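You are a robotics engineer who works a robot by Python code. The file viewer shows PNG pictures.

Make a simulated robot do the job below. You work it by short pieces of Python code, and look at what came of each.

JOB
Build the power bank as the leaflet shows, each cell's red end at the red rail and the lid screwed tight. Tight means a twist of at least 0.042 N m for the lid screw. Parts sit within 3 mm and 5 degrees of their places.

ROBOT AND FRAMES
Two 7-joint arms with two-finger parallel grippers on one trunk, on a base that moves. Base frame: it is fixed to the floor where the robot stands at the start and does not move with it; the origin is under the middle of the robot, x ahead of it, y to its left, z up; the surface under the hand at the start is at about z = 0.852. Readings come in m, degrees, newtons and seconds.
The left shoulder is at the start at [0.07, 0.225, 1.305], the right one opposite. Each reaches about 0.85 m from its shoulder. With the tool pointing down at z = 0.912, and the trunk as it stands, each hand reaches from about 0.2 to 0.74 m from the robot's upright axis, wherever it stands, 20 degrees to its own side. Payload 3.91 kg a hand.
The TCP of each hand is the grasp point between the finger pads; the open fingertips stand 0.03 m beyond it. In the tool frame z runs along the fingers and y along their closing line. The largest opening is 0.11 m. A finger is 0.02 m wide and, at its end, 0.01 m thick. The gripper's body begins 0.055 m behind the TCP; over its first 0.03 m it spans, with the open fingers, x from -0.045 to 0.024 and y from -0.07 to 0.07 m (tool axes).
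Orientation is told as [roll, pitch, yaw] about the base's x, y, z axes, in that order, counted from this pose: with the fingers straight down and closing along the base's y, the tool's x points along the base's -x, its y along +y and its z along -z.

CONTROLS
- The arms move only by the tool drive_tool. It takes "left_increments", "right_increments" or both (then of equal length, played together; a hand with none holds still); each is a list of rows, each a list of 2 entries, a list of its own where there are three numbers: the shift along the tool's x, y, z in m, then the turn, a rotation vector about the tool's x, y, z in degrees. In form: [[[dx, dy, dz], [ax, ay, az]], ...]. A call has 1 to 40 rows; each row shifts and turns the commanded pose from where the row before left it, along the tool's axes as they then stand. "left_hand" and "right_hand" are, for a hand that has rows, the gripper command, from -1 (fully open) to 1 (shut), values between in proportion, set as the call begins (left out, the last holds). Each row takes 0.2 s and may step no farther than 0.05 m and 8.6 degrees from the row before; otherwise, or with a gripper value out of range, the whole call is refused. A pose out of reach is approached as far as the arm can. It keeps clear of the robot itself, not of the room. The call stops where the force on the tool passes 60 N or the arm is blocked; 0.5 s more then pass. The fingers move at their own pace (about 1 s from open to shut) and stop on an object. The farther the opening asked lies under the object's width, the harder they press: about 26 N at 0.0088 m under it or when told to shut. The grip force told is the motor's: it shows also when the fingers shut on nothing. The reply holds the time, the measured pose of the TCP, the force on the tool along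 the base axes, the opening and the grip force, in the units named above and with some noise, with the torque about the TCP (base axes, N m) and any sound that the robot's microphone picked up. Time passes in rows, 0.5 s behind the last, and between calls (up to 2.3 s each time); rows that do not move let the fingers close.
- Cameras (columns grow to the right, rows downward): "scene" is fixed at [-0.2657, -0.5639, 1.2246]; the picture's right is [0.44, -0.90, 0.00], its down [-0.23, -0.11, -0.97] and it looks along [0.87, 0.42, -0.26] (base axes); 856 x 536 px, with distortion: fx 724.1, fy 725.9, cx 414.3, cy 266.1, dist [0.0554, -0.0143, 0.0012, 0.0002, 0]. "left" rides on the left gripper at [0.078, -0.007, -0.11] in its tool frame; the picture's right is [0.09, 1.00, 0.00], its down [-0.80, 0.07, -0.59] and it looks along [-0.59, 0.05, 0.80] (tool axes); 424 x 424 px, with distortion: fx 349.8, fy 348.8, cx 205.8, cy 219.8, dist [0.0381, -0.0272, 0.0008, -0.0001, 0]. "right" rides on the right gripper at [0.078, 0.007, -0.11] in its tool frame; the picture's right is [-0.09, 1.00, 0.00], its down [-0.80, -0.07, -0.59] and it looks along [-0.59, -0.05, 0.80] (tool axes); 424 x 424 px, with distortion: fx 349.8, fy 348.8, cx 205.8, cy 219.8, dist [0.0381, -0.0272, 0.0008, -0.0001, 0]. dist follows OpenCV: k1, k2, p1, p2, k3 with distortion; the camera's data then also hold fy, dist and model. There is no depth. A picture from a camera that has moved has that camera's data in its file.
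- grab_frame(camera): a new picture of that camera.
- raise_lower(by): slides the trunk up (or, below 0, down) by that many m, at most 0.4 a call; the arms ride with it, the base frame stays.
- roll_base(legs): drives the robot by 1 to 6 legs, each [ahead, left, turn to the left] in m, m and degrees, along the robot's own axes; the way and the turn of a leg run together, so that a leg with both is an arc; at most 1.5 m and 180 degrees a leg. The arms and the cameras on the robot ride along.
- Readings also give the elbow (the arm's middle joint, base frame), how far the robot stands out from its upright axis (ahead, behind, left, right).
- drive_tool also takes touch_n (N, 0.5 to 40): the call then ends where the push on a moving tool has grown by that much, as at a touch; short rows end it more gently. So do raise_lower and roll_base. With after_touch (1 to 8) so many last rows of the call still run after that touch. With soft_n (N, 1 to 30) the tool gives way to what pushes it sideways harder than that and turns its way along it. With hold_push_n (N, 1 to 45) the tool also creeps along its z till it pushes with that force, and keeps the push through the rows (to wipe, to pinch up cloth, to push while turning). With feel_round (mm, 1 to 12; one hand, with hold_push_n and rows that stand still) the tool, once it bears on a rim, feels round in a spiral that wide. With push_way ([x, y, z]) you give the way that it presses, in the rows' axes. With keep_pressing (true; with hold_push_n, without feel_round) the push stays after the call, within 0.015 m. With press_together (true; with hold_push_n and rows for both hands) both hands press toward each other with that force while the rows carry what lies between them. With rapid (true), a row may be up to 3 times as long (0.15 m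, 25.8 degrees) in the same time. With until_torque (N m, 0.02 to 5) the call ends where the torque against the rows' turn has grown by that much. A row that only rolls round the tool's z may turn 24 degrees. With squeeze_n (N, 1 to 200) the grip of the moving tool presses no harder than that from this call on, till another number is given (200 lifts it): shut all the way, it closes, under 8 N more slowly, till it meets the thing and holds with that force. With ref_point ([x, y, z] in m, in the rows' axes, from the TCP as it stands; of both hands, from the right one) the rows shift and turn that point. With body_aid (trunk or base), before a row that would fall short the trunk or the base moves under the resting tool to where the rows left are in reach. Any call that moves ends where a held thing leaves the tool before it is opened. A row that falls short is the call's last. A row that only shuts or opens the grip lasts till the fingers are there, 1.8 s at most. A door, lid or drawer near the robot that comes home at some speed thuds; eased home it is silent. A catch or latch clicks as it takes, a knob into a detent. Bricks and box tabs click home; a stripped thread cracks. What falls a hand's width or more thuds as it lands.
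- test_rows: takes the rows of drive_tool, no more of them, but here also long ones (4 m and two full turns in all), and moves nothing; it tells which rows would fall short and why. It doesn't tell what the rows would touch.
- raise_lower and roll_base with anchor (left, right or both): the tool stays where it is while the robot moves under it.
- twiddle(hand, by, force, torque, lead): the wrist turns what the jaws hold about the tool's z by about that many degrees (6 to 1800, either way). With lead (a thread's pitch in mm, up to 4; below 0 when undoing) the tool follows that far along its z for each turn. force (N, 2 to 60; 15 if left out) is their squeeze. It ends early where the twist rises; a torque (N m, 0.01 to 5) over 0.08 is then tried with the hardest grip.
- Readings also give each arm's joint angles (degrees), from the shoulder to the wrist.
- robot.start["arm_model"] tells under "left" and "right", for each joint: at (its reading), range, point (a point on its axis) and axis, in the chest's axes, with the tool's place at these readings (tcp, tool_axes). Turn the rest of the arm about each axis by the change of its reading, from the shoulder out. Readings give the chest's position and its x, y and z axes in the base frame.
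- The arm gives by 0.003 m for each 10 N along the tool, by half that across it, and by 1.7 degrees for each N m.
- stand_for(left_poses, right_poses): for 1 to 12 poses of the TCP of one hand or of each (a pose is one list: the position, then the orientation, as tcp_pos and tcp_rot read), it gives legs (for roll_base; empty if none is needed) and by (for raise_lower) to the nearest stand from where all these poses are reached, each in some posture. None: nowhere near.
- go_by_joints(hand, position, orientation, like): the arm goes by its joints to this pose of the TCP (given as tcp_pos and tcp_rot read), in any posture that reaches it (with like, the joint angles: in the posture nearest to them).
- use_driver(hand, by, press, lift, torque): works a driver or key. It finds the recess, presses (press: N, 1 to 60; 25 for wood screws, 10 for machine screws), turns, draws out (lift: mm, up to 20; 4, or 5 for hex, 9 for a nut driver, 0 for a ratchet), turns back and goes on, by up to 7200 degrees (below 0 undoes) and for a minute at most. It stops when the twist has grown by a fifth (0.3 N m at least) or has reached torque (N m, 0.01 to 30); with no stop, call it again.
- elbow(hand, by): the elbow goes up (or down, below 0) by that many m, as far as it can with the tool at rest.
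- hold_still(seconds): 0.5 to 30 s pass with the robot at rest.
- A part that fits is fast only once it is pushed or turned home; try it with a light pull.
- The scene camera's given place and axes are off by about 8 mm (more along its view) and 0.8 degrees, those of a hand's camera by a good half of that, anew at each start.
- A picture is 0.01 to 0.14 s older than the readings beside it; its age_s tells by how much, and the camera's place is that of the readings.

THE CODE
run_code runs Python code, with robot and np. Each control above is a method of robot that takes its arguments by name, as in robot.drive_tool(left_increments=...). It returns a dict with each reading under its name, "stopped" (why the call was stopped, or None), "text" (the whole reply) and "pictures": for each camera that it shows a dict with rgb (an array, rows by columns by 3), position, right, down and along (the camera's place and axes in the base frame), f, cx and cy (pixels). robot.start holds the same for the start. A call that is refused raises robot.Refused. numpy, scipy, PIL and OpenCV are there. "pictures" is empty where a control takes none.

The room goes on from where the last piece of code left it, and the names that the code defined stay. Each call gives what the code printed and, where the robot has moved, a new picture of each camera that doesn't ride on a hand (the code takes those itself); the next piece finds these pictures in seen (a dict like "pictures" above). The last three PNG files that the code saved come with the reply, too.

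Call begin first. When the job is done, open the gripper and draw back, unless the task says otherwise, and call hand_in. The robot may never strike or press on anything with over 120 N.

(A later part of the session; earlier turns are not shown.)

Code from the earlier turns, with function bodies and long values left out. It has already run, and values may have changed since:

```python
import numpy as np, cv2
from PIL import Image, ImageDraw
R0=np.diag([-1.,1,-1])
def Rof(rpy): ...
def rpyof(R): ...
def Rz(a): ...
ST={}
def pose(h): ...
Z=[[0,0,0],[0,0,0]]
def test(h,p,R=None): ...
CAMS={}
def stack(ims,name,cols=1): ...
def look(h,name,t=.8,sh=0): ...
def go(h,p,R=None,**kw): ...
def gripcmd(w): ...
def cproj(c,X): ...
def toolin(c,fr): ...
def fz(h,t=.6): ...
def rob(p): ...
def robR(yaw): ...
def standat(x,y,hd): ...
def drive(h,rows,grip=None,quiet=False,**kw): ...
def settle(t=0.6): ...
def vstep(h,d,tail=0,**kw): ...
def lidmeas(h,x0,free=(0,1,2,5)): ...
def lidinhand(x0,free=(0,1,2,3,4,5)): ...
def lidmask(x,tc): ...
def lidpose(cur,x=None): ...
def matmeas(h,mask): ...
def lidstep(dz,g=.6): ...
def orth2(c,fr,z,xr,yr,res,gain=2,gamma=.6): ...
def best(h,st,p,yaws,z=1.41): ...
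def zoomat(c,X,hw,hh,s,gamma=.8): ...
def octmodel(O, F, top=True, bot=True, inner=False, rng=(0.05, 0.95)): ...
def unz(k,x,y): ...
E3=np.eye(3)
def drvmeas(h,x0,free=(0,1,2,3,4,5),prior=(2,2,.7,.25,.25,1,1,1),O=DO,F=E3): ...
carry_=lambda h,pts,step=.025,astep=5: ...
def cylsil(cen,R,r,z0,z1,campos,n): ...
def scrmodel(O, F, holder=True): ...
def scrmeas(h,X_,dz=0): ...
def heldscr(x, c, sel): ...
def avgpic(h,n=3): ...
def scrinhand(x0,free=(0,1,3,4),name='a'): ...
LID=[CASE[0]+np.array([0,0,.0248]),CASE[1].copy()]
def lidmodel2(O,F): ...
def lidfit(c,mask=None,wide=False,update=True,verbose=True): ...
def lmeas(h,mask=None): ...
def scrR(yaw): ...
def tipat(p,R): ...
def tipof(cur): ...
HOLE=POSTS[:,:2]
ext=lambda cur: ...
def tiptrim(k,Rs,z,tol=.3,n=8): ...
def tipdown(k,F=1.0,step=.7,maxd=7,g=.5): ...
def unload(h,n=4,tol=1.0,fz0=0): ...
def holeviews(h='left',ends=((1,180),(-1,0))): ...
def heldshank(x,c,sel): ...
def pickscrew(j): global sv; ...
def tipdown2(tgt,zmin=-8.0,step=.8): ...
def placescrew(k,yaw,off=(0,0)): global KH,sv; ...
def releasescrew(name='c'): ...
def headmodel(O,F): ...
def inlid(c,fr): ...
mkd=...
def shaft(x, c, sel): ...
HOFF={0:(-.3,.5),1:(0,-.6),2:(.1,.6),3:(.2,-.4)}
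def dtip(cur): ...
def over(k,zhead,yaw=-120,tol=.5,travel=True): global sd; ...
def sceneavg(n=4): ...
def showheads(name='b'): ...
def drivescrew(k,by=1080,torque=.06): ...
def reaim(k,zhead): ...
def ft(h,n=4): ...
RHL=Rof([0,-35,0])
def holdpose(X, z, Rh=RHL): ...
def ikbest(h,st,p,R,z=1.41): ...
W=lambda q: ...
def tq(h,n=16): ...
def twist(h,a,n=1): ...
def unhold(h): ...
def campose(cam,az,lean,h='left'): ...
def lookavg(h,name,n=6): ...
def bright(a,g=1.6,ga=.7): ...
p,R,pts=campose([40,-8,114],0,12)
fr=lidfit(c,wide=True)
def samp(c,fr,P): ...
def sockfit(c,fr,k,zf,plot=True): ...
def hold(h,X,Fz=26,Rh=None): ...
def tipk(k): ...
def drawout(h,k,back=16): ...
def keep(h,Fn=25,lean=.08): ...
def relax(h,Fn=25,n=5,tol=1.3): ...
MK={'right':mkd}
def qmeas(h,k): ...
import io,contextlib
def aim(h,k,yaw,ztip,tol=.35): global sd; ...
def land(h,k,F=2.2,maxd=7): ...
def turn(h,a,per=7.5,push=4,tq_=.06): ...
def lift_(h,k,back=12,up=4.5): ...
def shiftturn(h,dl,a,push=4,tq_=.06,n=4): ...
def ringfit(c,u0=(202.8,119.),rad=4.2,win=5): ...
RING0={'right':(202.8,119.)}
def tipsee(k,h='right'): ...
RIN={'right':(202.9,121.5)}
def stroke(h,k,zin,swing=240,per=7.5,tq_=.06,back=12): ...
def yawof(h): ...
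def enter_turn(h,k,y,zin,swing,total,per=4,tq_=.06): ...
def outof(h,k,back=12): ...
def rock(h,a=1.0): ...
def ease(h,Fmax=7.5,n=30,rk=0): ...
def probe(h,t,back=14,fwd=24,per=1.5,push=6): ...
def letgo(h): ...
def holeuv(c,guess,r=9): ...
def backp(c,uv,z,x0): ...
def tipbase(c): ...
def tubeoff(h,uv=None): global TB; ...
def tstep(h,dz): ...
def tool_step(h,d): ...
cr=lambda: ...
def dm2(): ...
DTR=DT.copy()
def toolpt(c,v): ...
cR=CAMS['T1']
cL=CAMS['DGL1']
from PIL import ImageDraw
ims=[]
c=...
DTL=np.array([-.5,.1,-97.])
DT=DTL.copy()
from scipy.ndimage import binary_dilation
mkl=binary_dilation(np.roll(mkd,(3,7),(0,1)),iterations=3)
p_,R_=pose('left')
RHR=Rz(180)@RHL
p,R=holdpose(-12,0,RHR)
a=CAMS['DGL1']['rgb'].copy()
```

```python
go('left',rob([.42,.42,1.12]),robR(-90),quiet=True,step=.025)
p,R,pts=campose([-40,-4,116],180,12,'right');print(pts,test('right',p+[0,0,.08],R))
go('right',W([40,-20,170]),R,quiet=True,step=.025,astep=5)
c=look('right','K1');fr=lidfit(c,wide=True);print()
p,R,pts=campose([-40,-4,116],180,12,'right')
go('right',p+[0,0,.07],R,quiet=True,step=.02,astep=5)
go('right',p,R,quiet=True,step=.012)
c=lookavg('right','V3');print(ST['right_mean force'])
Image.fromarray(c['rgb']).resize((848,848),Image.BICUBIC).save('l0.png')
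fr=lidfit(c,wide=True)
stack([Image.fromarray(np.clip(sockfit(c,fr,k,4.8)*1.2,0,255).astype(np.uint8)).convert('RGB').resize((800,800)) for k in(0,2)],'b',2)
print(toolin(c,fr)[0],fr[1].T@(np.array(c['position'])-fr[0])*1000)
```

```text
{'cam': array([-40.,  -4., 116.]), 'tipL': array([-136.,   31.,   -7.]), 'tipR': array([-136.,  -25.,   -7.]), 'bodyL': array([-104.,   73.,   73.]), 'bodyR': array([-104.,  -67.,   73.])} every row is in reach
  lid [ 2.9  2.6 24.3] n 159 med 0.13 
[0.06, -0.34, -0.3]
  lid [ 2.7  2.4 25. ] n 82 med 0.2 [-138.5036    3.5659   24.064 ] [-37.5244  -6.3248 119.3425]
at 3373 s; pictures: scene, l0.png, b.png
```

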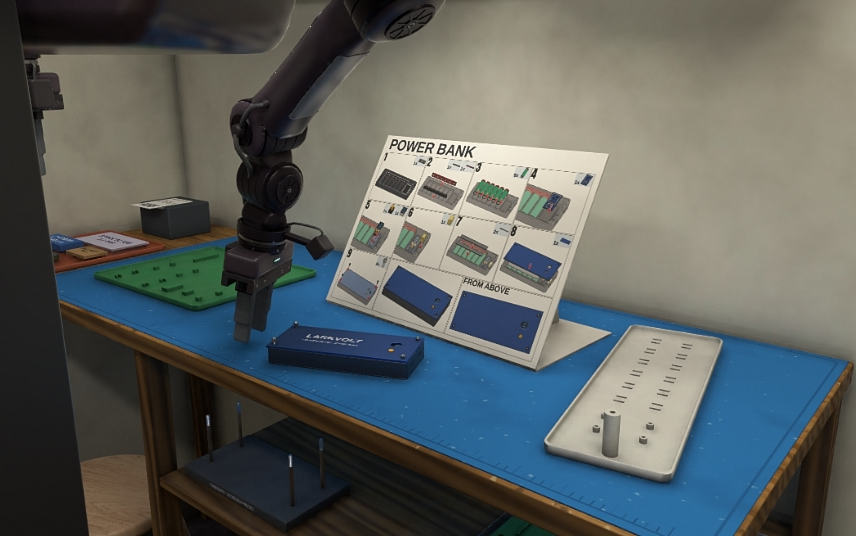

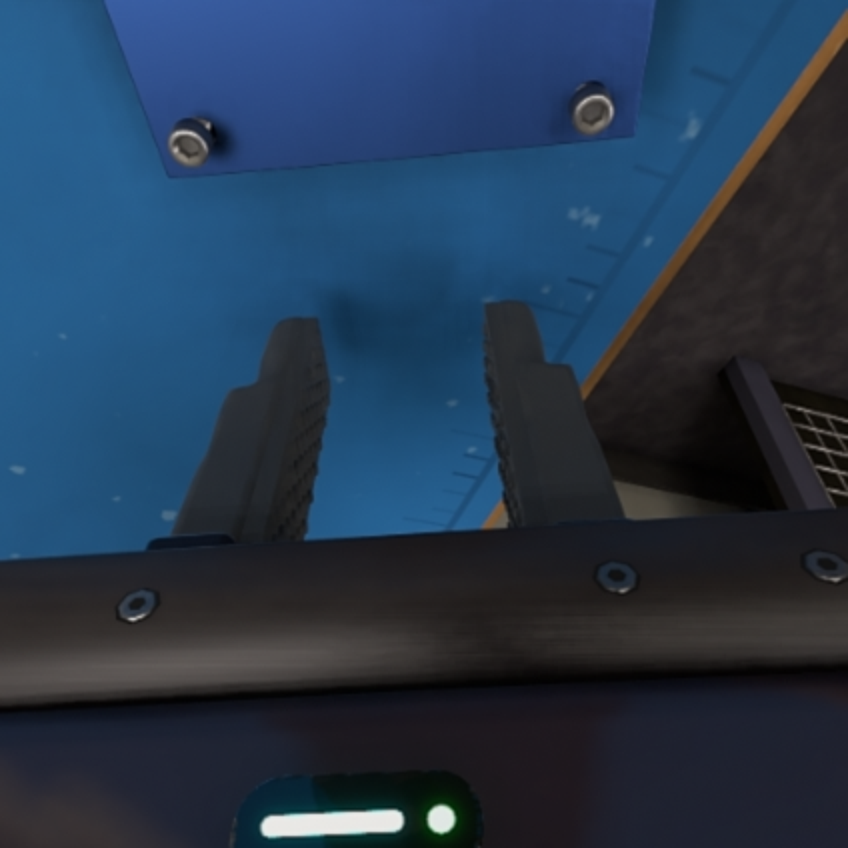

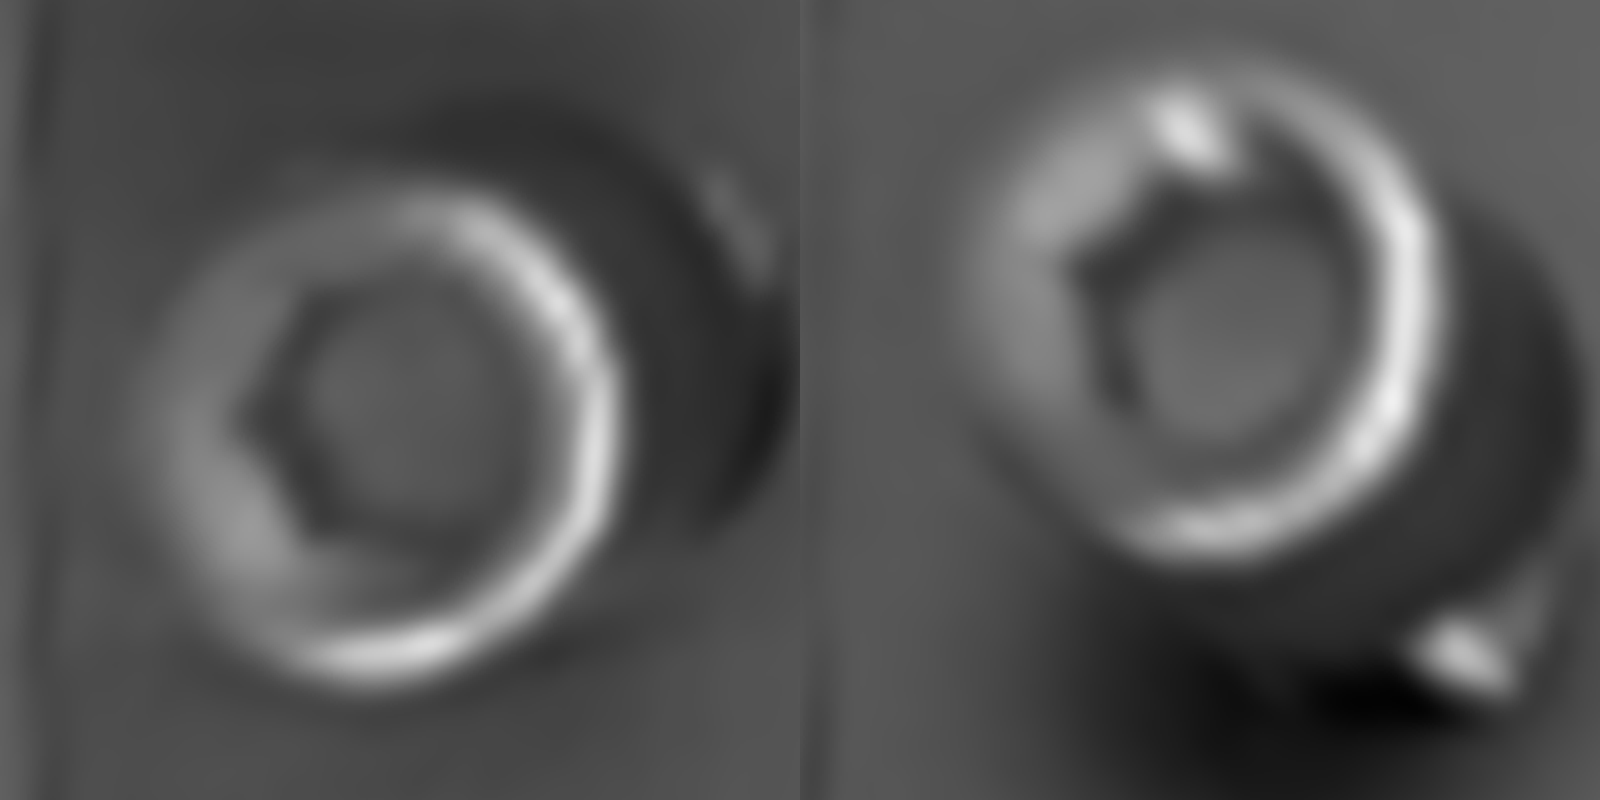

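```python
HOFF[0]=(.3,.45);HOFF[2]=(.7,.9)
p0,R0_=pose('right');go('right',p0+[0,0,.075],R0_,quiet=True,step=.015)
def hold2(h,X,Rh,Fn=25):
    p,R=holdpose(X,45,Rh);go(h,p,R,quiet=True,step=.02,astep=4)
    c=look(h,'K1');lidfit(c,wide=True);print()
    p,R=holdpose(X,5,Rh);go(h,p,R,quiet=True,step=.012)
    Rt=pose(h)[1]
    drive(h,[[(Rt.T@np.array([0,0,-.001])).tolist(),[0,0,0]]]*10,touch_n=2,quiet=True)
    for F_ in(5,10,17,Fn):
        f=fz(h,.5);Rt=pose(h)[1];d=np.r_[np.clip(f[:2]*.3,-1,1),0]/1000
        drive(h,[[(Rt.T@d).tolist(),[0,0,0]]]+[Z]*6,hold_push_n=F_,push_way=(Rt.T@np.array([0,0,-1.])).tolist(),keep_pressing=True,quiet=True)
        print(fz(h,.5).round(1),end=' ')
    relax(h,Fn)
hold2('right',-10,RHR)
print(ST['right_joint angles'],ST['right_tcp_pos'])
```

```text
lid [ 2.6  2.7 25. ] n 113 med 0.09 
right p=[ 0.4903 -0.0902  0.907 ] rot=[0.0, -35.3, 99.5] F=[-0.4, 0.8, -0.1] T=[0.03, 0.02, -0.01] open=0.0359 gf=0.0 j=[68.9, 23.8, -114.5, 74.6, -25.6, 11.8, 51.9] STOP:stopped in row 8 (right hand): the force on the tool changed by as much as was asked; the commanded pose now lies on the row's line, as far along as the tool got
[-2.  -0.8  4.5] [-1.1 -1.6 10.7] [-0.7 -1.9 16.5] [-2.4 -3.2 24.5] [-2.2 -2.8 24.2] [ 0.2 -2.  25. ] [ 0.  -0.8 24.9] 
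[68.0, 23.9, -113.9, 73.5, -24.8, 12.9, 50.9] [0.4908, -0.0903, 0.9081]
at 3397 s; pictures: scene
```

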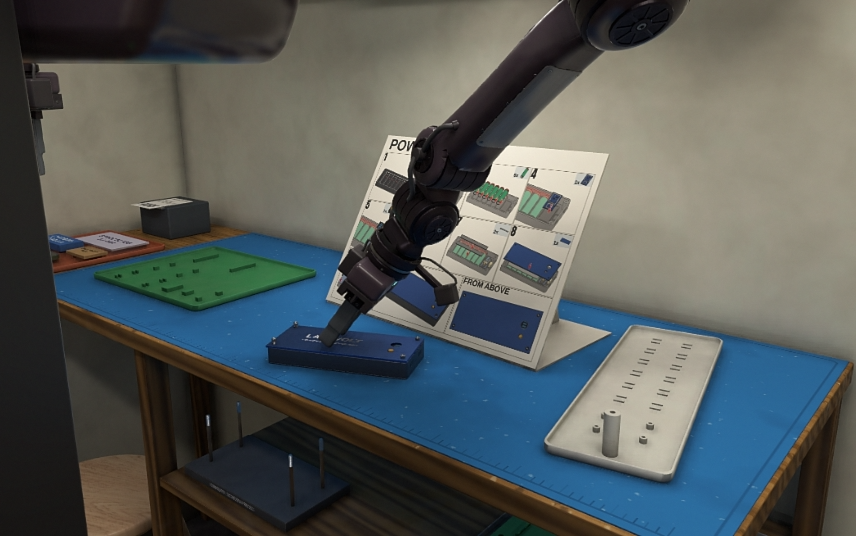

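```python
Rd=Rof([0,0,31])
go('left',W(np.r_[HOLE[0]+[-20,0],97+80]),LID[1]@Rd,quiet=True,step=.025,astep=6)
go('left',W(np.r_[HOLE[0],97+26]),LID[1]@Rd,quiet=True,step=.015)
c=look('left','K1');fr=lidfit(c,mask=mkl,wide=True);print(tipk(0)(toolin(c,fr)),ST['left_joint angles'],fz('right'))
aim('left',0,31,11.);tipsee(0,'left')
c=CAMS['K1']
stack([Image.fromarray(c['rgb']).resize((800,800),Image.BICUBIC),Image.fromarray(c['rgb']).crop((189,98,229,138)).resize((800,800),Image.BICUBIC)],'b',2)
```

```text
lid [ 3.1  2.3 24.1] n 103 med 0.08 [-1.86 -3.31 24.39] [89.6, 22.1, -118.9, 94.4, -61.3, -2.7, 102.8] [-0.32  0.76 24.13]
aim [ 0.01  0.72 10.87] [-0.1 -0.2 31.1] False
tip [ 0.41  0.14 11.37] [ 0.1 -0.2 31.2] ring [209.37 119.08] 2.7 F [ 0.4 -0.1 -0.2] z 0.984 lid [ 2.4  2.8 24.2]
at 3412 s; pictures: scene, b.png
```

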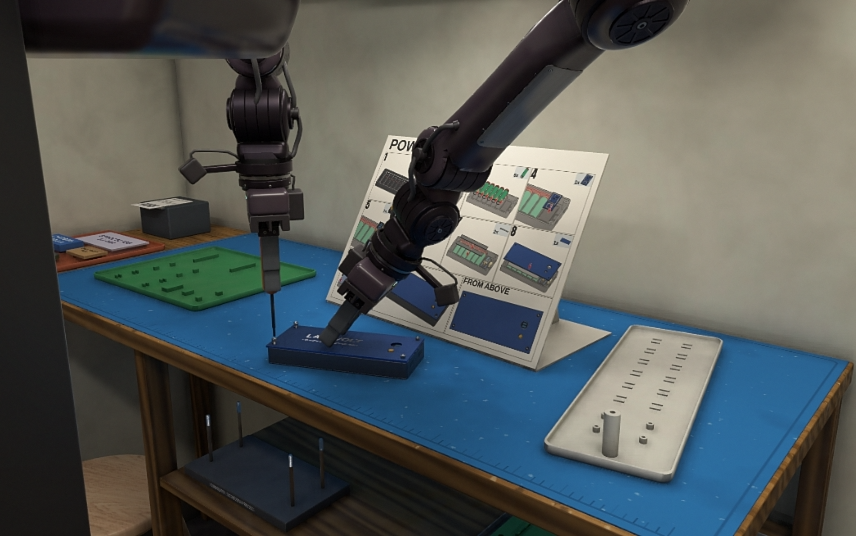

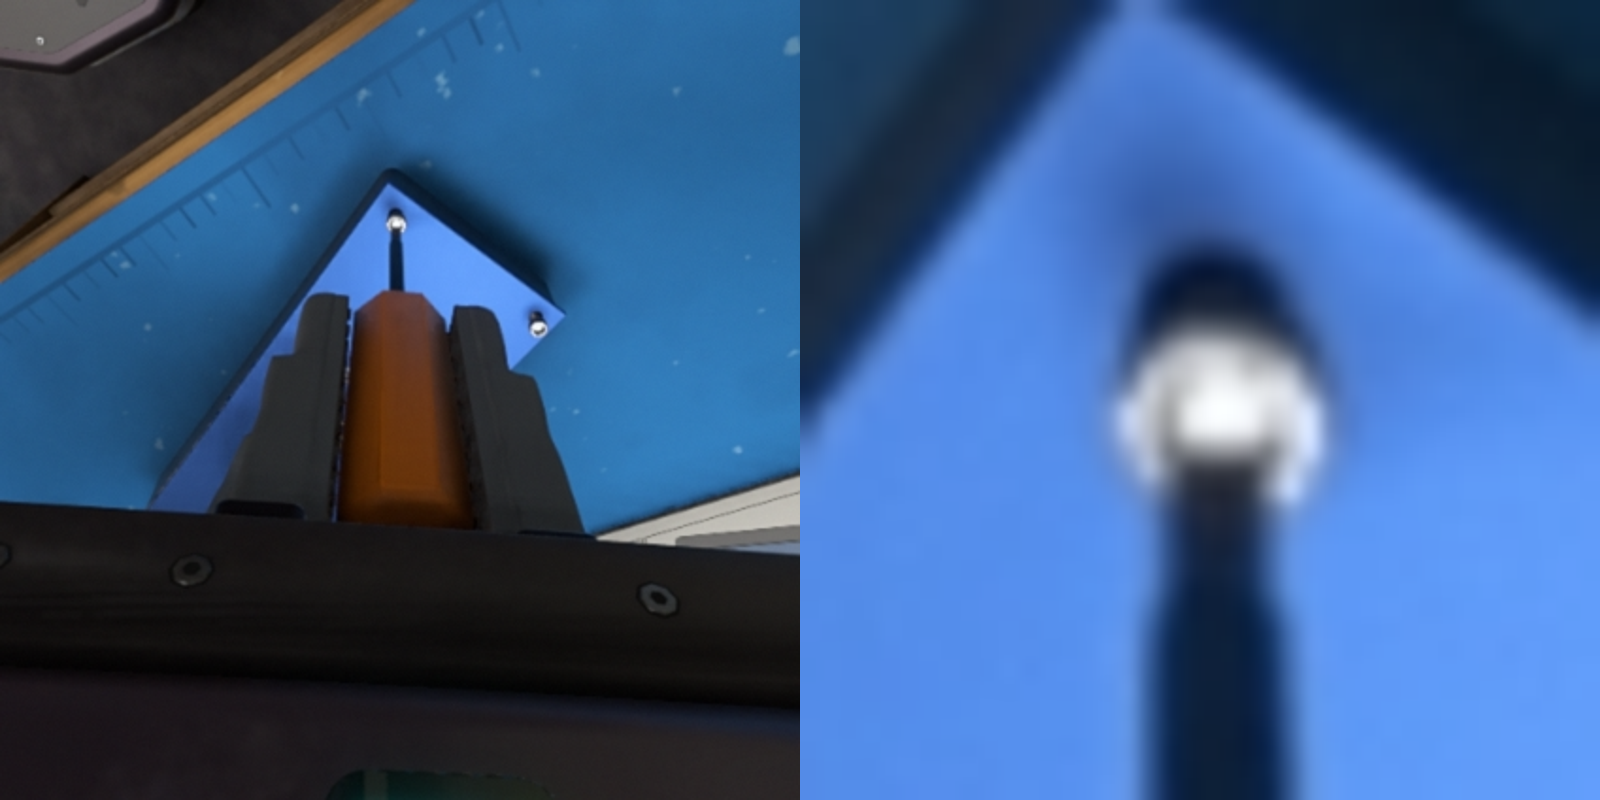

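```python
tool_step('left',[.55,.1,1.5]);tipsee(0,'left')
cur=land('left',0)
if np.abs(tipsee.ring[0]-RIN['left']).max()<1.5:
    for a in(40,80,79):
        s=turn('left',a,7.5);tipsee(0,'left')
        if s: break
print(ST['left_joint angles'],fz('right'))
c=CAMS['K1']
stack([Image.fromarray(c['rgb']).resize((800,800),Image.BICUBIC),Image.fromarray(c['rgb']).crop((189,98,229,138)).resize((800,800),Image.BICUBIC)],'b',2)
```

```text
tip [-0.28 -0.34  9.22] [ 0.1 -0.2 31.1] ring [209.38 122.04] 4.1 F [-0.1  0.  -0.8] z 0.9828 lid [ 2.9  2.9 25.2]
tip [-0.18  0.02  7.67] [-0.  -0.1 31.1] ring [209.14 122.07] 4.6 F [-0.6  0.8  2.9] z 0.9826 lid [ 2.7  2.6 25.6]
tip [-0.27  0.11  6.32] [-0.3  0.1 -9.2] ring [209.13 122.98] 4.9 F [-0.7 -0.3  3.7] z 0.9798 lid [ 3.7  3.  25.1]
tip [-0.16  0.17  5.86] [ -0.1  -0.4 -89.3] ring [209.13 123.01] 4.4 F [-0.9  0.4  3. ] z 0.9797 lid [ 3.3  2.7 25.1]
tip [-0.22  0.38  6.12] [   0.3   -0.4 -168.7] ring [209.36 122.9 ] 4.3 F [-1.2  1.3  3.6] z 0.9795 lid [ 3.8  2.4 24.8]
[104.6, 5.7, -146.4, 95.2, -34.8, 10.4, -81.5] [ 0.47  0.15 24.36]
at 3427 s; pictures: scene, b.png
```

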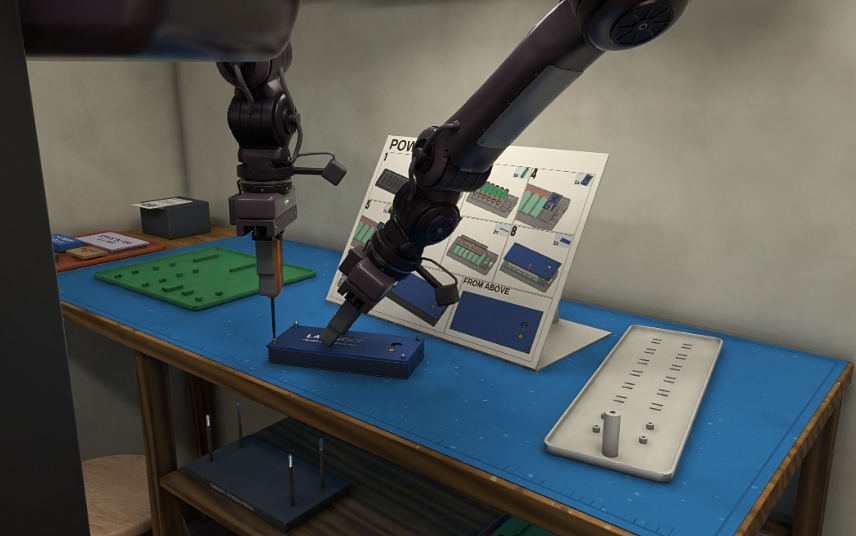

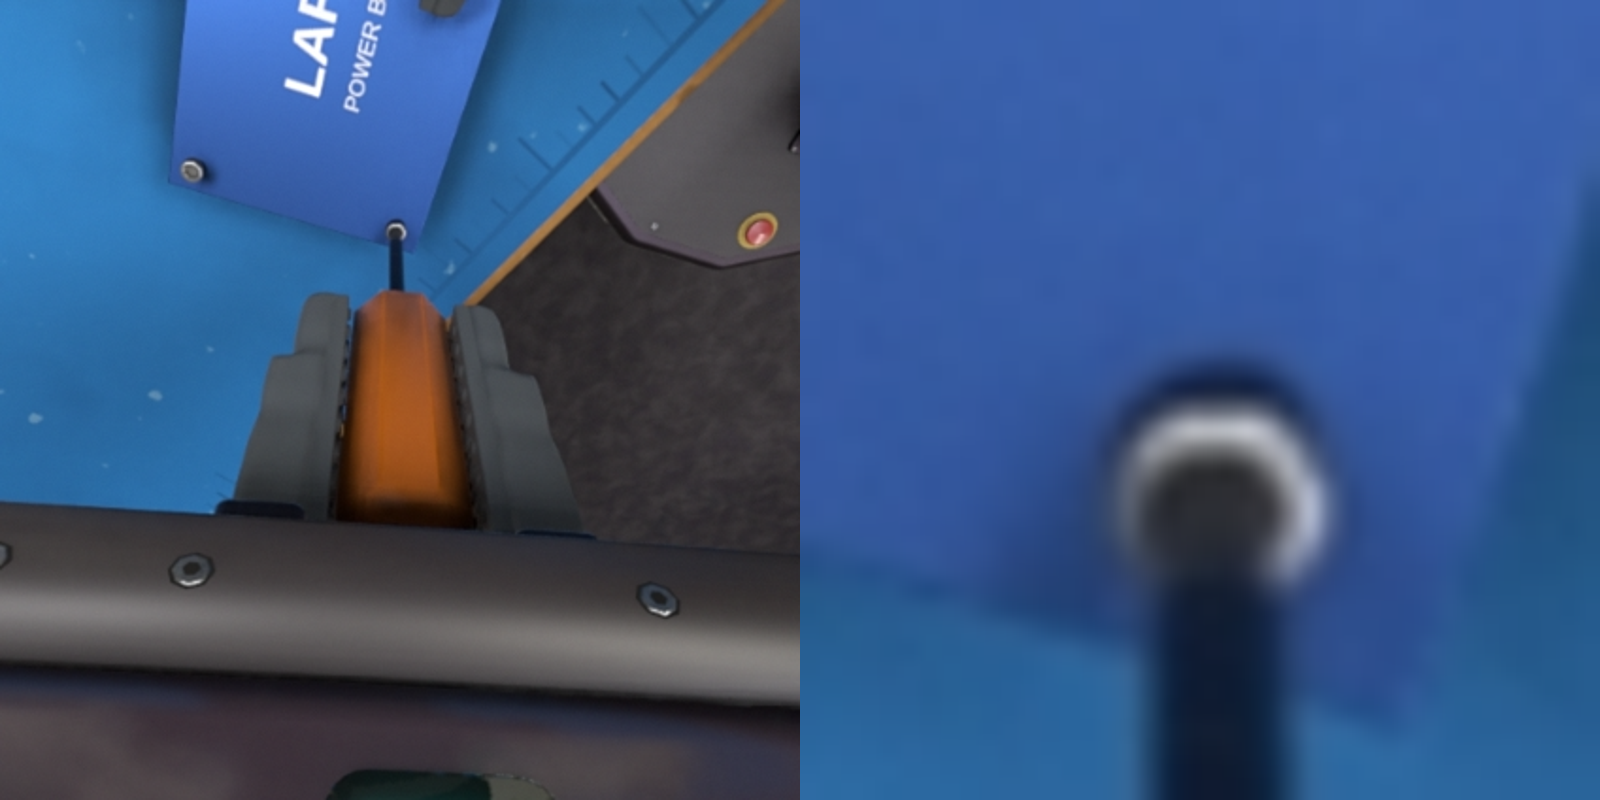

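```python
HOFF[0]=(.1,.65)
def free_(h,back=12):
    twist(h,-back,3)
    with contextlib.redirect_stdout(io.StringIO()) as o:
        ok=ease(h,7.5,12)
        for i in range(4):
            if ok: break
            twist(h,-4,2);ok=ease(h,9.5,6) or (abs(fz(h)[2])<1.2 and ease(h,9.5,8))
    print('out',ok,o.getvalue().replace('\n','|'))
    return ok
def cycle(h,k,zin,yend,per=7.5,tq_=.06):
    if not free_(h): return 'stuck'
    y=yawof(h);y0=yend+252
    sw=round(((y0-y)%360)/60)*60;y=y+sw;yy=(y-y0+180)%360-180+y0
    twist(h,-sw,int(sw/12))
    aim(h,k,(y+180)%360-180,zin+4.,tol=.4);cur=land(h,k)
    if np.abs(tipsee.ring[0]-RIN[h]).max()>1.6: print('on rim?');return 'rim'
    tot=yy-yend
    for a in(tot/2,)*2:
        s=turn(h,a,max(per,a/40),tq_=tq_)
        if s: break
    tipsee(k,h);return s
zin=6.0
for i in range(4):
    s=cycle('left',0,zin,-168.7);print('==',i,s,fz('right').round(1),ST['left_joint angles']);zin-=.4
    if s: break
```

```text
out True 3.3 3.7 0.7 -0.9 -0.0 -0.5 -0.5 |
aim [-0.2  -0.16 10.98] [ 0.2  0.2 84.2] True
tip [-0.19  0.34  7.68] [ 0.1  0.2 84.2] ring [208.8  120.84] 3.9 F [-0.4  0.1  2.7] z 0.9815 lid [ 2.5  2.9 25. ]
on rim?
== 0 rim [ 0.4 -0.1 24.2] [73.8, 26.1, -98.0, 89.4, -74.8, -14.4, 146.5]
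at 3448 s; pictures: scene
```

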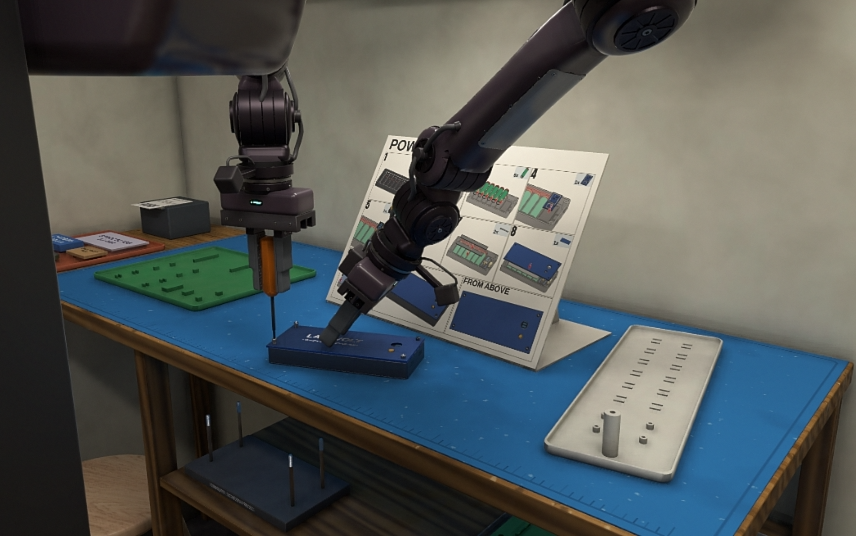

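```python
def seat(h,k,tries=4):
    for i in range(tries):
        d=tipsee.ring[0]-np.array(RIN[h])
        if abs(d[0])<.8 and -1.25<d[1]<.9: return True
        e=np.array([-(d[1]+1.0)*.63,d[0]*.63]);e=np.clip(e,-1.5,1.5);print('  fix',e.round(2))
        tool_step(h,[0,0,-2.2]);tool_step(h,[e[0],e[1],0]);land(h,k)
    return False
def finish(h,k,tot,per=7.5,tq_=.06):
    for a in(tot/2,)*2:
        s=turn(h,a,max(per,a/39),tq_=tq_)
        if s: break
    tipsee(k,h);return s
def cycle(h,k,zin,yend,per=7.5,tq_=.06):
    if not free_(h): return 'stuck'
    y=yawof(h);y0=yend+252
    sw=round(((y0-y)%360)/60)*60;y=y+sw;yy=(y-y0+180)%360-180+y0
    twist(h,-sw,int(sw/12))
    aim(h,k,(y+180)%360-180,zin+4.,tol=.4);cur=land(h,k)
    if not seat(h,k): return 'rim'
    return finish(h,k,yy-yend,per,tq_)
HOFF[0]=(.05,.4)
if seat('left',0):
    s=finish('left',0,252.9);zin=5.6
    for i in range(3):
        if s: break
        s=cycle('left',0,zin,-168.7);print('==',i,s,fz('right').round(1),ST['left_joint angles']);zin-=.4
```

```text
fix [ 0.79 -0.13]
tip [0.3  0.02 6.32] [-0.1  0.2 84.1] ring [209.2 122.9] 4.2 F [-0.7  1.2  3.1] z 0.9806 lid [ 2.7  3.7 25.3]
tip [-0.12  0.44  5.6 ] [   0.5   -0.1 -169.1] ring [209.64 122.84] 4.1 F [-0.8  0.7  4.1] z 0.9784 lid [ 3.3  2.2 24.3]
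out True 3.5 0.4 0.5 -1.2 -0.2 -0.5 |
aim [ 0.47 -0.08  8.99] [-0.2  0.2 83. ] True
tip [ 0.15 -0.16  5.51] [-0.2 -0.2 83. ] ring [209.13 123.06] 4.2 F [1.6 0.1 2.5] z 0.9787 lid [ 3.1  3.4 24.9]
tip [0.09 0.46 5.28] [   0.3   -0.1 -168.4] ring [209.56 122.91] 4.4 F [-0.  -0.2  3.7] z 0.9783 lid [ 3.3  1.9 24.2]
== 0 None [ 0.1  0.4 24.1] [100.2, 12.9, -137.0, 94.9, -44.9, 6.6, -88.0]
out True 4.0 4.5 4.1 1.6 -0.4 0.2 -0.5 -0.4 -0.4 |
aim [0.1  0.6  8.94] [-0.2 -0.2 83.8] True
tip [-0.01  0.1   4.93] [-0.1  0.  83.8] ring [208.97 122.9 ] 4.2 F [ 0.1 -1.5  2.8] z 0.9783 lid [ 1.7  2.4 25.4]
tip [0.06 0.42 4.65] [   0.     0.1 -169. ] ring [209.56 122.95] 4.4 F [-1.  -0.8  4.3] z 0.9776 lid [ 2.7  3.4 25. ]
== 1 None [ 0.9  0.6 23.6] [100.0, 13.4, -136.6, 95.2, -45.1, 6.1, -89.0]
out True 4.0 4.0 0.8 -0.9 -0.2 -0.2 -0.5 |
aim [ 0.01 -0.11  9.41] [ 0.1  0.1 83.2] True
tip [-0.31  0.2   6.23] [-0.1  0.2 83.2] ring [208.63 121.56] 3.5 F [-0.5 -1.2  2.6] z 0.9799 lid [ 1.8  4.  24.7]
  fix [ 0.34 -0.23]
tip [-0.32  1.21  7.09] [ 0.  -0.2 83.6] ring [208.2  119.48] 2.9 F [-0.3  0.8  5.4] z 0.9807 lid [ 2.4  3.3 25.1]
  fix [ 1.5 -0.5]
tip [ 0.04 -0.3   5.75] [ 0.2 -0.5 83.7] ring [209.02 122.85] 4.2 F [1.2 0.8 2.3] z 0.979 lid [ 2.4  3.  25.1]
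tip [-0.08  0.34  4.28] [  -0.3   -0.  -168.9] ring [209.13 122.89] 4.3 F [0.2 0.9 3.1] z 0.9783 lid [ 3.2  3.  25.1]
== 2 None [-0.2  0.  24.2] [97.3, 15.5, -132.9, 94.7, -48.7, 3.6, -90.8]
at 3560 s; pictures: scene
```

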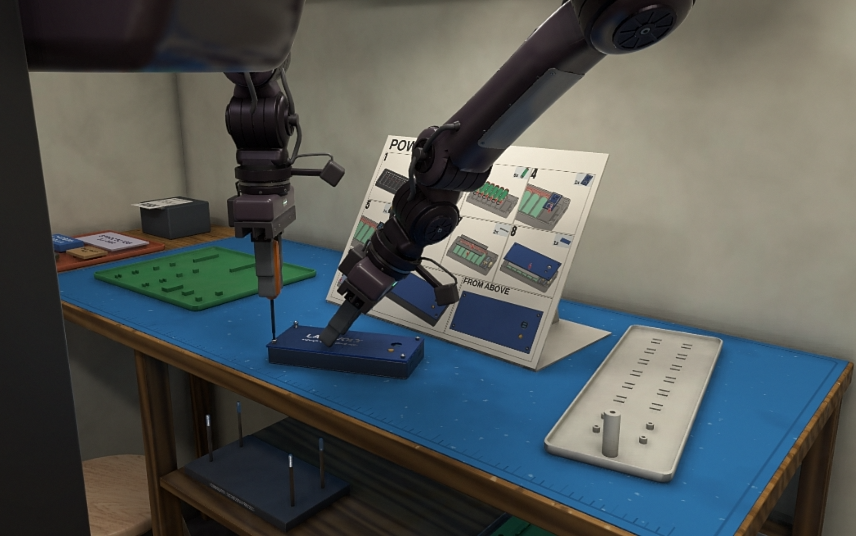

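```python
HOFF[0]=(.1,.4);zin=4.3
for i in range(5):
    s=cycle('left',0,zin,-168.7,per=7 if i<2 else 4);print('==',i,s,fz('right').round(1),ST['left_joint angles']);zin=max(3,zin-.4)
    if s: break
```

```text
out True 6.5 3.7 0.7 -0.6 -0.2 -0.4 -0.7 |
aim [ 0.3  -0.01  6.48] [-0.1  0.2 83.7] True
tip [ 0.22 -0.09  4.68] [ 0.   0.4 83.6] ring [209.21 122.91] 4.2 F [-0.7  0.3  2.3] z 0.9785 lid [ 2.1  4.2 24.8]
tip [-0.03  0.47  4.01] [   0.1   -0.1 -168.6] ring [209.44 122.9 ] 4.3 F [-1.6  1.2  3.5] z 0.9772 lid [ 2.7  3.2 24.5]
== 0 None [ 0.3 -0.6 24. ] [98.6, 13.8, -135.4, 94.3, -46.2, 5.3, -89.4]
out True 3.5 3.6 0.4 -0.1 -0.1 -0.3 -0.8 |
aim [-0.17 -0.18  7.44] [-0.1  0.1 83.7] True
tip [ 0.04 -0.04  3.75] [-0.3  0.1 83.7] ring [209.09 123.02] 4.7 F [-0.2 -1.1  2.7] z 0.9786 lid [ 2.9  3.2 25.2]
tip [-0.04  0.5   3.41] [   0.3    0.1 -169.1] ring [209.57 122.95] 4.4 F [-0.2 -0.5  3.9] z 0.9773 lid [ 3.3  2.2 24.8]
== 1 None [ 0.2  0.4 23.9] [101.1, 12.7, -137.8, 95.4, -44.0, 7.1, -88.1]
out True 2.5 0.9 -0.7 -0.2 -0.5 -0.5 |
aim [ 0.13 -0.51  8.08] [-0.1  0.2 83. ] True
tip [0.1  0.06 2.99] [ 0.1  0.  83. ] ring [209.2  123.05] 4.5 F [-0.5  0.8  2.9] z 0.9771 lid [ 1.7  1.9 25.7]
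tip [-0.02  0.48  3.01] [   0.3   -0.2 -168.3] ring [209.56 122.97] 4.3 F [-1.2  1.   3.2] z 0.9757 lid [ 2.7  3.8 24. ]
== 2 None [ 0.4 -0.4 24. ] [98.1, 14.8, -133.5, 94.3, -48.3, 5.1, -90.1]
out True 3.7 0.8 -0.4 -0.3 -0.8 -0.7 |
aim [-0.18  0.26  6.53] [ 0.1 -0.1 83.6] True
tip [-0.01  0.05  2.67] [-0.3 -0.  83.6] ring [209.01 122.99] 4.6 F [-0.3 -1.2  3.1] z 0.9766 lid [ 2.8  3.4 25.4]
left p=[ 0.4471 -0.0094  0.9766] rot=[-0.3, -0.1, -60.3] F=[-0.4, -1.6, 0.0] T=[-0.05, 0.05, 0.01] open=0.0231 gf=24.8 j=[80.0, 25.0, -107.1, 90.7, -68.7, -9.1, 85.6] STOP:stopped in row 17 (left hand): the torque grew by the amount asked; the commanded pose is now the measured one
tip [-0.22  0.22  2.81] [-0.3 -0.  20.5] ring [209.04 123.06] 5.0 F [-0.7 -0.4  0.9] z 0.9766 lid [ 2.4  3.6 25. ]
== 3 stopped in row 17 (left hand): the torque grew by the amount asked; the commanded pose is now the measured one [-0.4 -0.2 24.3] [80.0, 25.0, -107.1, 90.6, -68.7, -9.1, 85.7]
at 3682 s; pictures: scene
```

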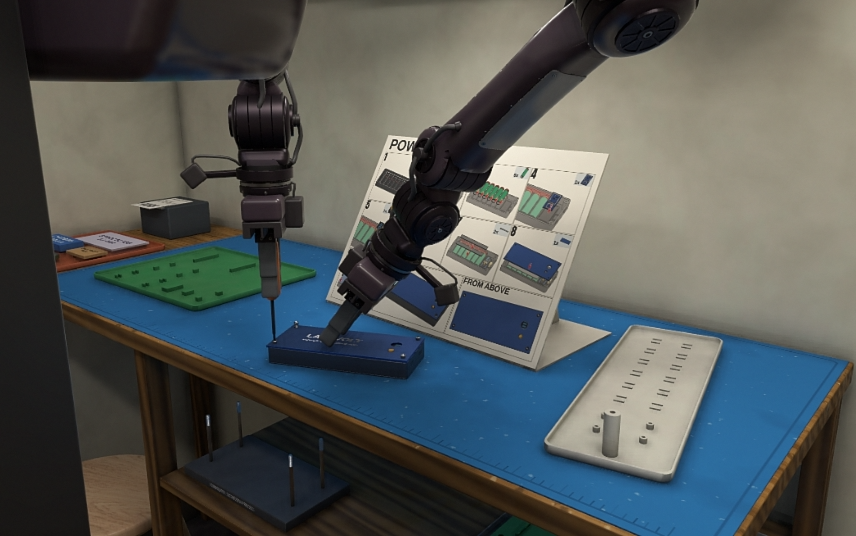

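```python
ok=probe('left',.06,back=14,fwd=58)
if ok: ok=probe('left',.06,back=14,fwd=45)
if ok: ok=probe('left',.075,back=14,fwd=50,per=2.5)
tipsee(0,'left')
```

```text
probe 0.06 1.5 stopped in row 14 (left hand): the torque grew by the amount | after 18.5 yaw 16.0
probe 0.06 1.5 stopped in row 21 (left hand): the torque grew by the amount | after 28.8 yaw 0.9
probe 0.075 2.5 no trip | after 49.9 yaw -35.0
tip [-0.12  0.45  2.79] [ -0.8  -0.3 -34.9] ring [209.03 123.15] 4.7 F [-1.7  0.5  4.4] z 0.9771 lid [ 3.3  2.6 25.2]
at 3710 s; pictures: scene
```

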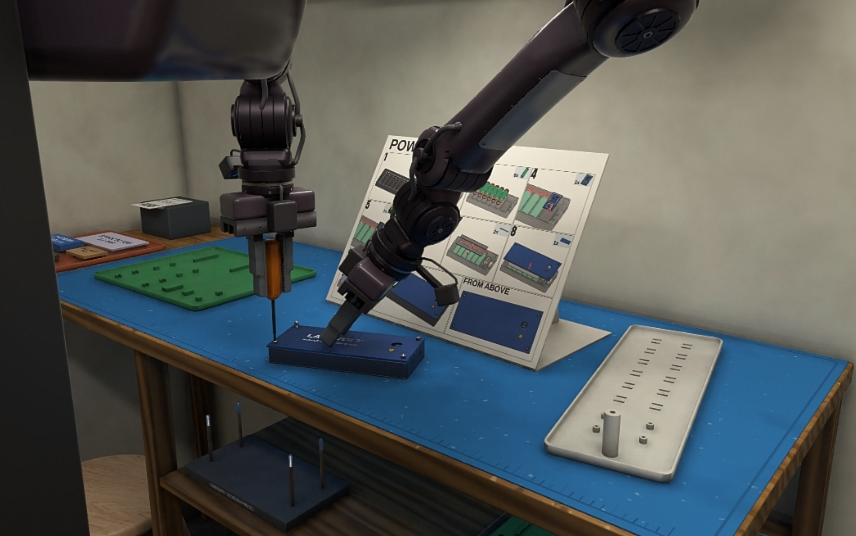

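```python
def findplay(h,pull=5,maxb=44):
    for i in range(8):
        f=fz(h,.5)
        if f[2]<-pull+1.5: break
        vstep(h,[0,0,.7])
    print('pull',f.round(1))
    if f[2]>-1.5: print('free at once');return 0
    for i in range(int(maxb/4)):
        twist(h,-4,2);f=fz(h,.5);print(round(yawof(h),1),f.round(1),end='; ')
        if f[2]>-1.5: print();return 4*(i+1)
        if f[2]>-pull+2: vstep(h,[0,0,.6])
    return None
b=findplay('left');print(b);tipsee(0,'left');print(fz('right'))
```

```text
pull [-1.   0.1 -5.2]
-31.0 [-1.  -0.  -5.6]; -26.8 [-1.   0.  -5.5]; -23.2 [-1.4 -0.3 -5.8]; -19.0 [-0.7 -0.  -5.6]; -14.9 [-0.6  0.4 -5.6]; -10.9 [ 1.1 -1.  -9. ]; -7.0 [ 0.9  0.2 -9.2]; -2.7 [ 1.5 -0.3 -6. ]; 1.0 [ 0.4 -1.3 -5.9]; 5.1 [ 0.2  0.6 -5.6]; 9.2 [-0.5 -0.2 -5.6]; None
tip [-0.24  0.26  2.97] [-0.5  0.1  9. ] ring [209.13 123.04] 5.1 F [-0.7 -0.3 -5.4] z 0.9767 lid [ 3.5  4.  25. ]
[ 0.56  0.53 24.85]
at 3731 s; pictures: scene
```

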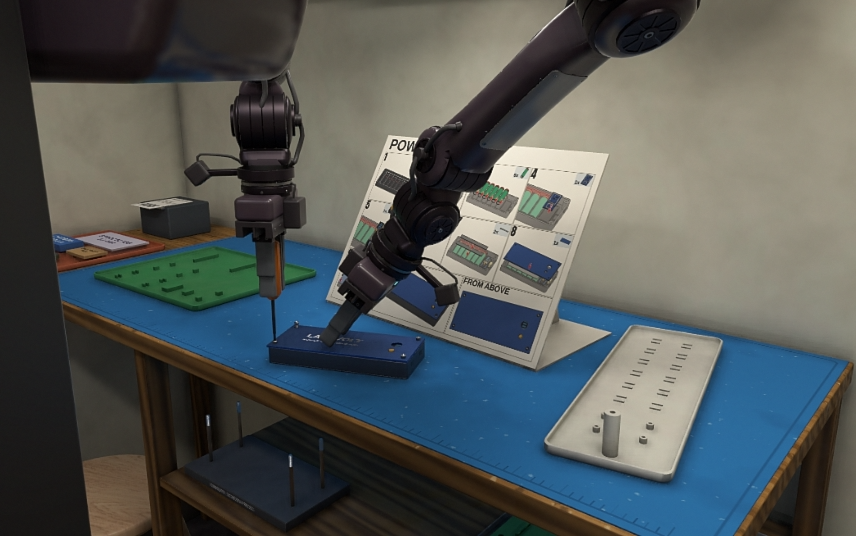

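```python
vstep('left',[0,0,-1.5]);vstep('left',[0,0,-1.2]);print(tq('left',12),yawof('left'))
y0=yawof('left')
r=drive('left',[[[0,0,0],[0,0,5]]]*10,hold_push_n=4,until_torque=.07,quiet=True);print(y0,yawof('left'))
print(tq('left',8))
```

```text
(array([-1.01, -0.84,  2.43]), array([-0.077,  0.062,  0.015]), np.float64(0.007)) 9.019690594980078
9.019690594980078 -41.080309405019925
(array([-1.29, -0.57,  3.25]), array([-0.061,  0.071,  0.015]), np.float64(0.005))
at 3746 s; pictures: scene
```

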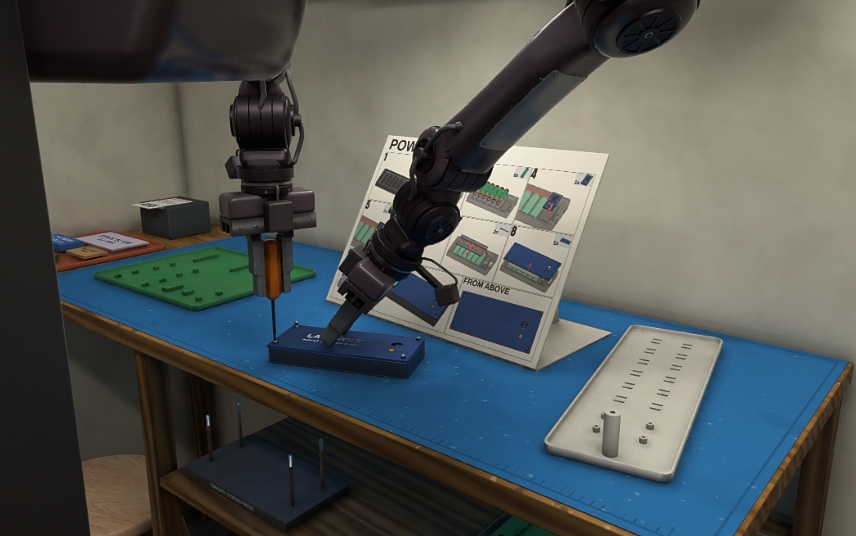

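```python
def ladder(h,levels=(.03,.04,.05,.06,.07),per=2.,n=3):
    last=0
    for t in levels:
        settle(1.5);y0=yawof(h)
        with contextlib.redirect_stdout(io.StringIO()) as o:
            r=drive(h,[[[0,0,0],[0,0,per]]]*n,until_torque=t,quiet=True)
        if '>>' in o.getvalue(): print(o.getvalue())
        print(t,'trip' if r['stopped'] else 'no trip',round((y0-yawof(h)+180)%360-180,1),end=' | ')
        if not r['stopped']: break
        last=t
    print('yaw',round(yawof(h),1));return last
ladder('left');tipsee(0,'left')
```

```text
0.03 trip 0.7 | 0.04 trip 0.6 | 0.05 trip 1.2 | 0.06 trip 2.2 | 0.07 no trip 5.6 | yaw -51.0
tip [-0.18  0.61  2.89] [ -0.8  -0.7 -50.9] ring [209.11 123.17] 4.6 F [-0.6  0.2  0.8] z 0.9776 lid [ 3.5  3.9 25.2]
at 3758 s; pictures: scene
```

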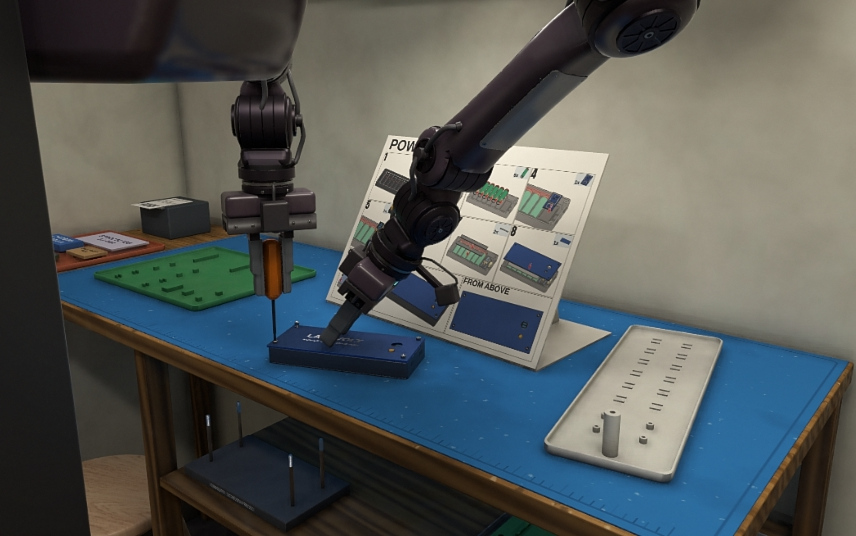

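```python
def sethold(h,Fn):
    Rt=pose(h)[1]
    drive(h,[Z]*10,hold_push_n=Fn,push_way=(Rt.T@np.array([0,0,-1.])).tolist(),keep_pressing=True,quiet=True);relax(h,Fn)
sethold('right',33);sethold('right',40)
def pullout(h,Fmax=16,n=45):
    out=0
    for i in range(n):
        f=fz(h,1.0 if out==0 else .5)
        if f[2]>-Fmax+2.2: vstep(h,np.r_[np.clip(f[:2]*.2,-.3,.3),.8])
        out=out+1 if (abs(f[2])<1.2 and i>1) else 0
        print(round(f[2],1),end=' ')
        if out>=4: print();return True
    print();return False
print(pullout('left'));tipsee(0,'left');print(fz('right'))
```

```text
[-1.5 -2.4 33.5] [ 0.2 -1.5 32.9] [-0.9 -0.4 34.6] 
[-1.8 -1.6 38.9] [-0.1 -1.4 40.2] [-0.4 -1.  40. ] 
-0.8 -3.9 -6.9 -10.3 -13.3 -15.2 -16.7 -16.2 -16.2 -15.9 -16.1 -16.0 -15.8 -15.8 -15.8 -15.5 -15.2 -13.2 -16.2 -16.1 -16.5 -15.9 -16.0 -16.2 -15.9 -15.7 -15.5 -15.7 -15.5 -15.4 -15.5 -15.2 -15.3 -15.0 -14.8 -14.8 -14.7 -14.8 -14.5 -14.5 -14.3 -1.9 -0.5 -0.4 -0.5 
False
tip [ 0.72  0.21 10.85] [ -0.7  -1.  -50.9] ring [208.82 117.08] 2.6 F [-0.2  0.1 -0.2] z 0.9845 lid [ 2.5  4.3 25. ]
[ 0.52  0.33 39.61]
at 3821 s; pictures: scene
```

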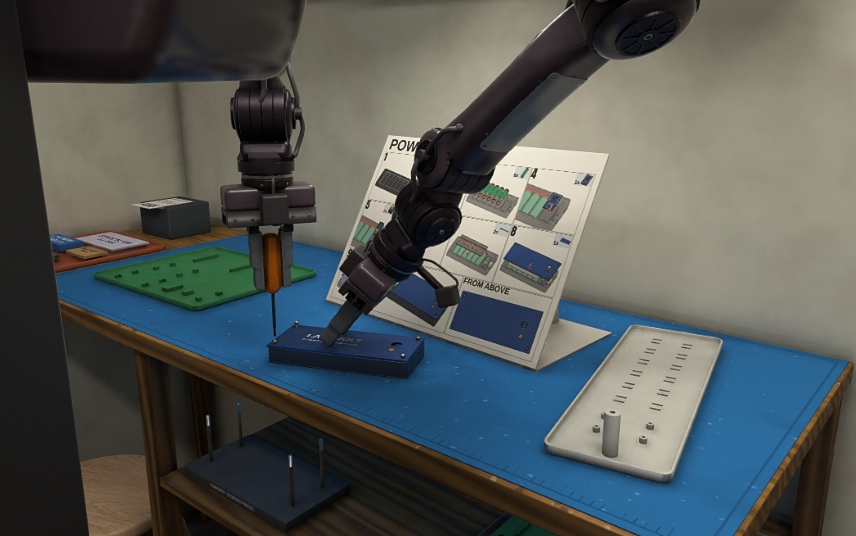

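```python
vstep('left',[0,0,12]);sethold('right',33);sethold('right',28)
Rd=Rof([0,0,16])
go('left',W(np.r_[HOLE[2]+HOFF[2],97+24]),LID[1]@Rd,quiet=True,step=.015,astep=6)
aim('left',2,16,11.);tipsee(2,'left')
c=CAMS['K1']
stack([Image.fromarray(x['rgb']).crop((179,105,239,180)).resize((720,900),Image.BICUBIC) for x in(CAMS['DGL1'],c)],'b',2)
```

```text
[ 2.2  1.2 32.9] [ 0.8  0.9 31. ] 
[ 1.4  1.7 29.6] [-0.3  1.2 27.5] 
aim [ 0.07 -0.56 10.88] [ 0.3 -0.  15.7] False
tip [ 0.02 -0.51 10.84] [ 0.3 -0.  15.7] ring [209.87 120.45] 3.1 F [ 0.1 -0.1 -0.3] z 0.9833 lid [ 2.2  3.7 23.9]
at 3845 s; pictures: scene, b.png
```

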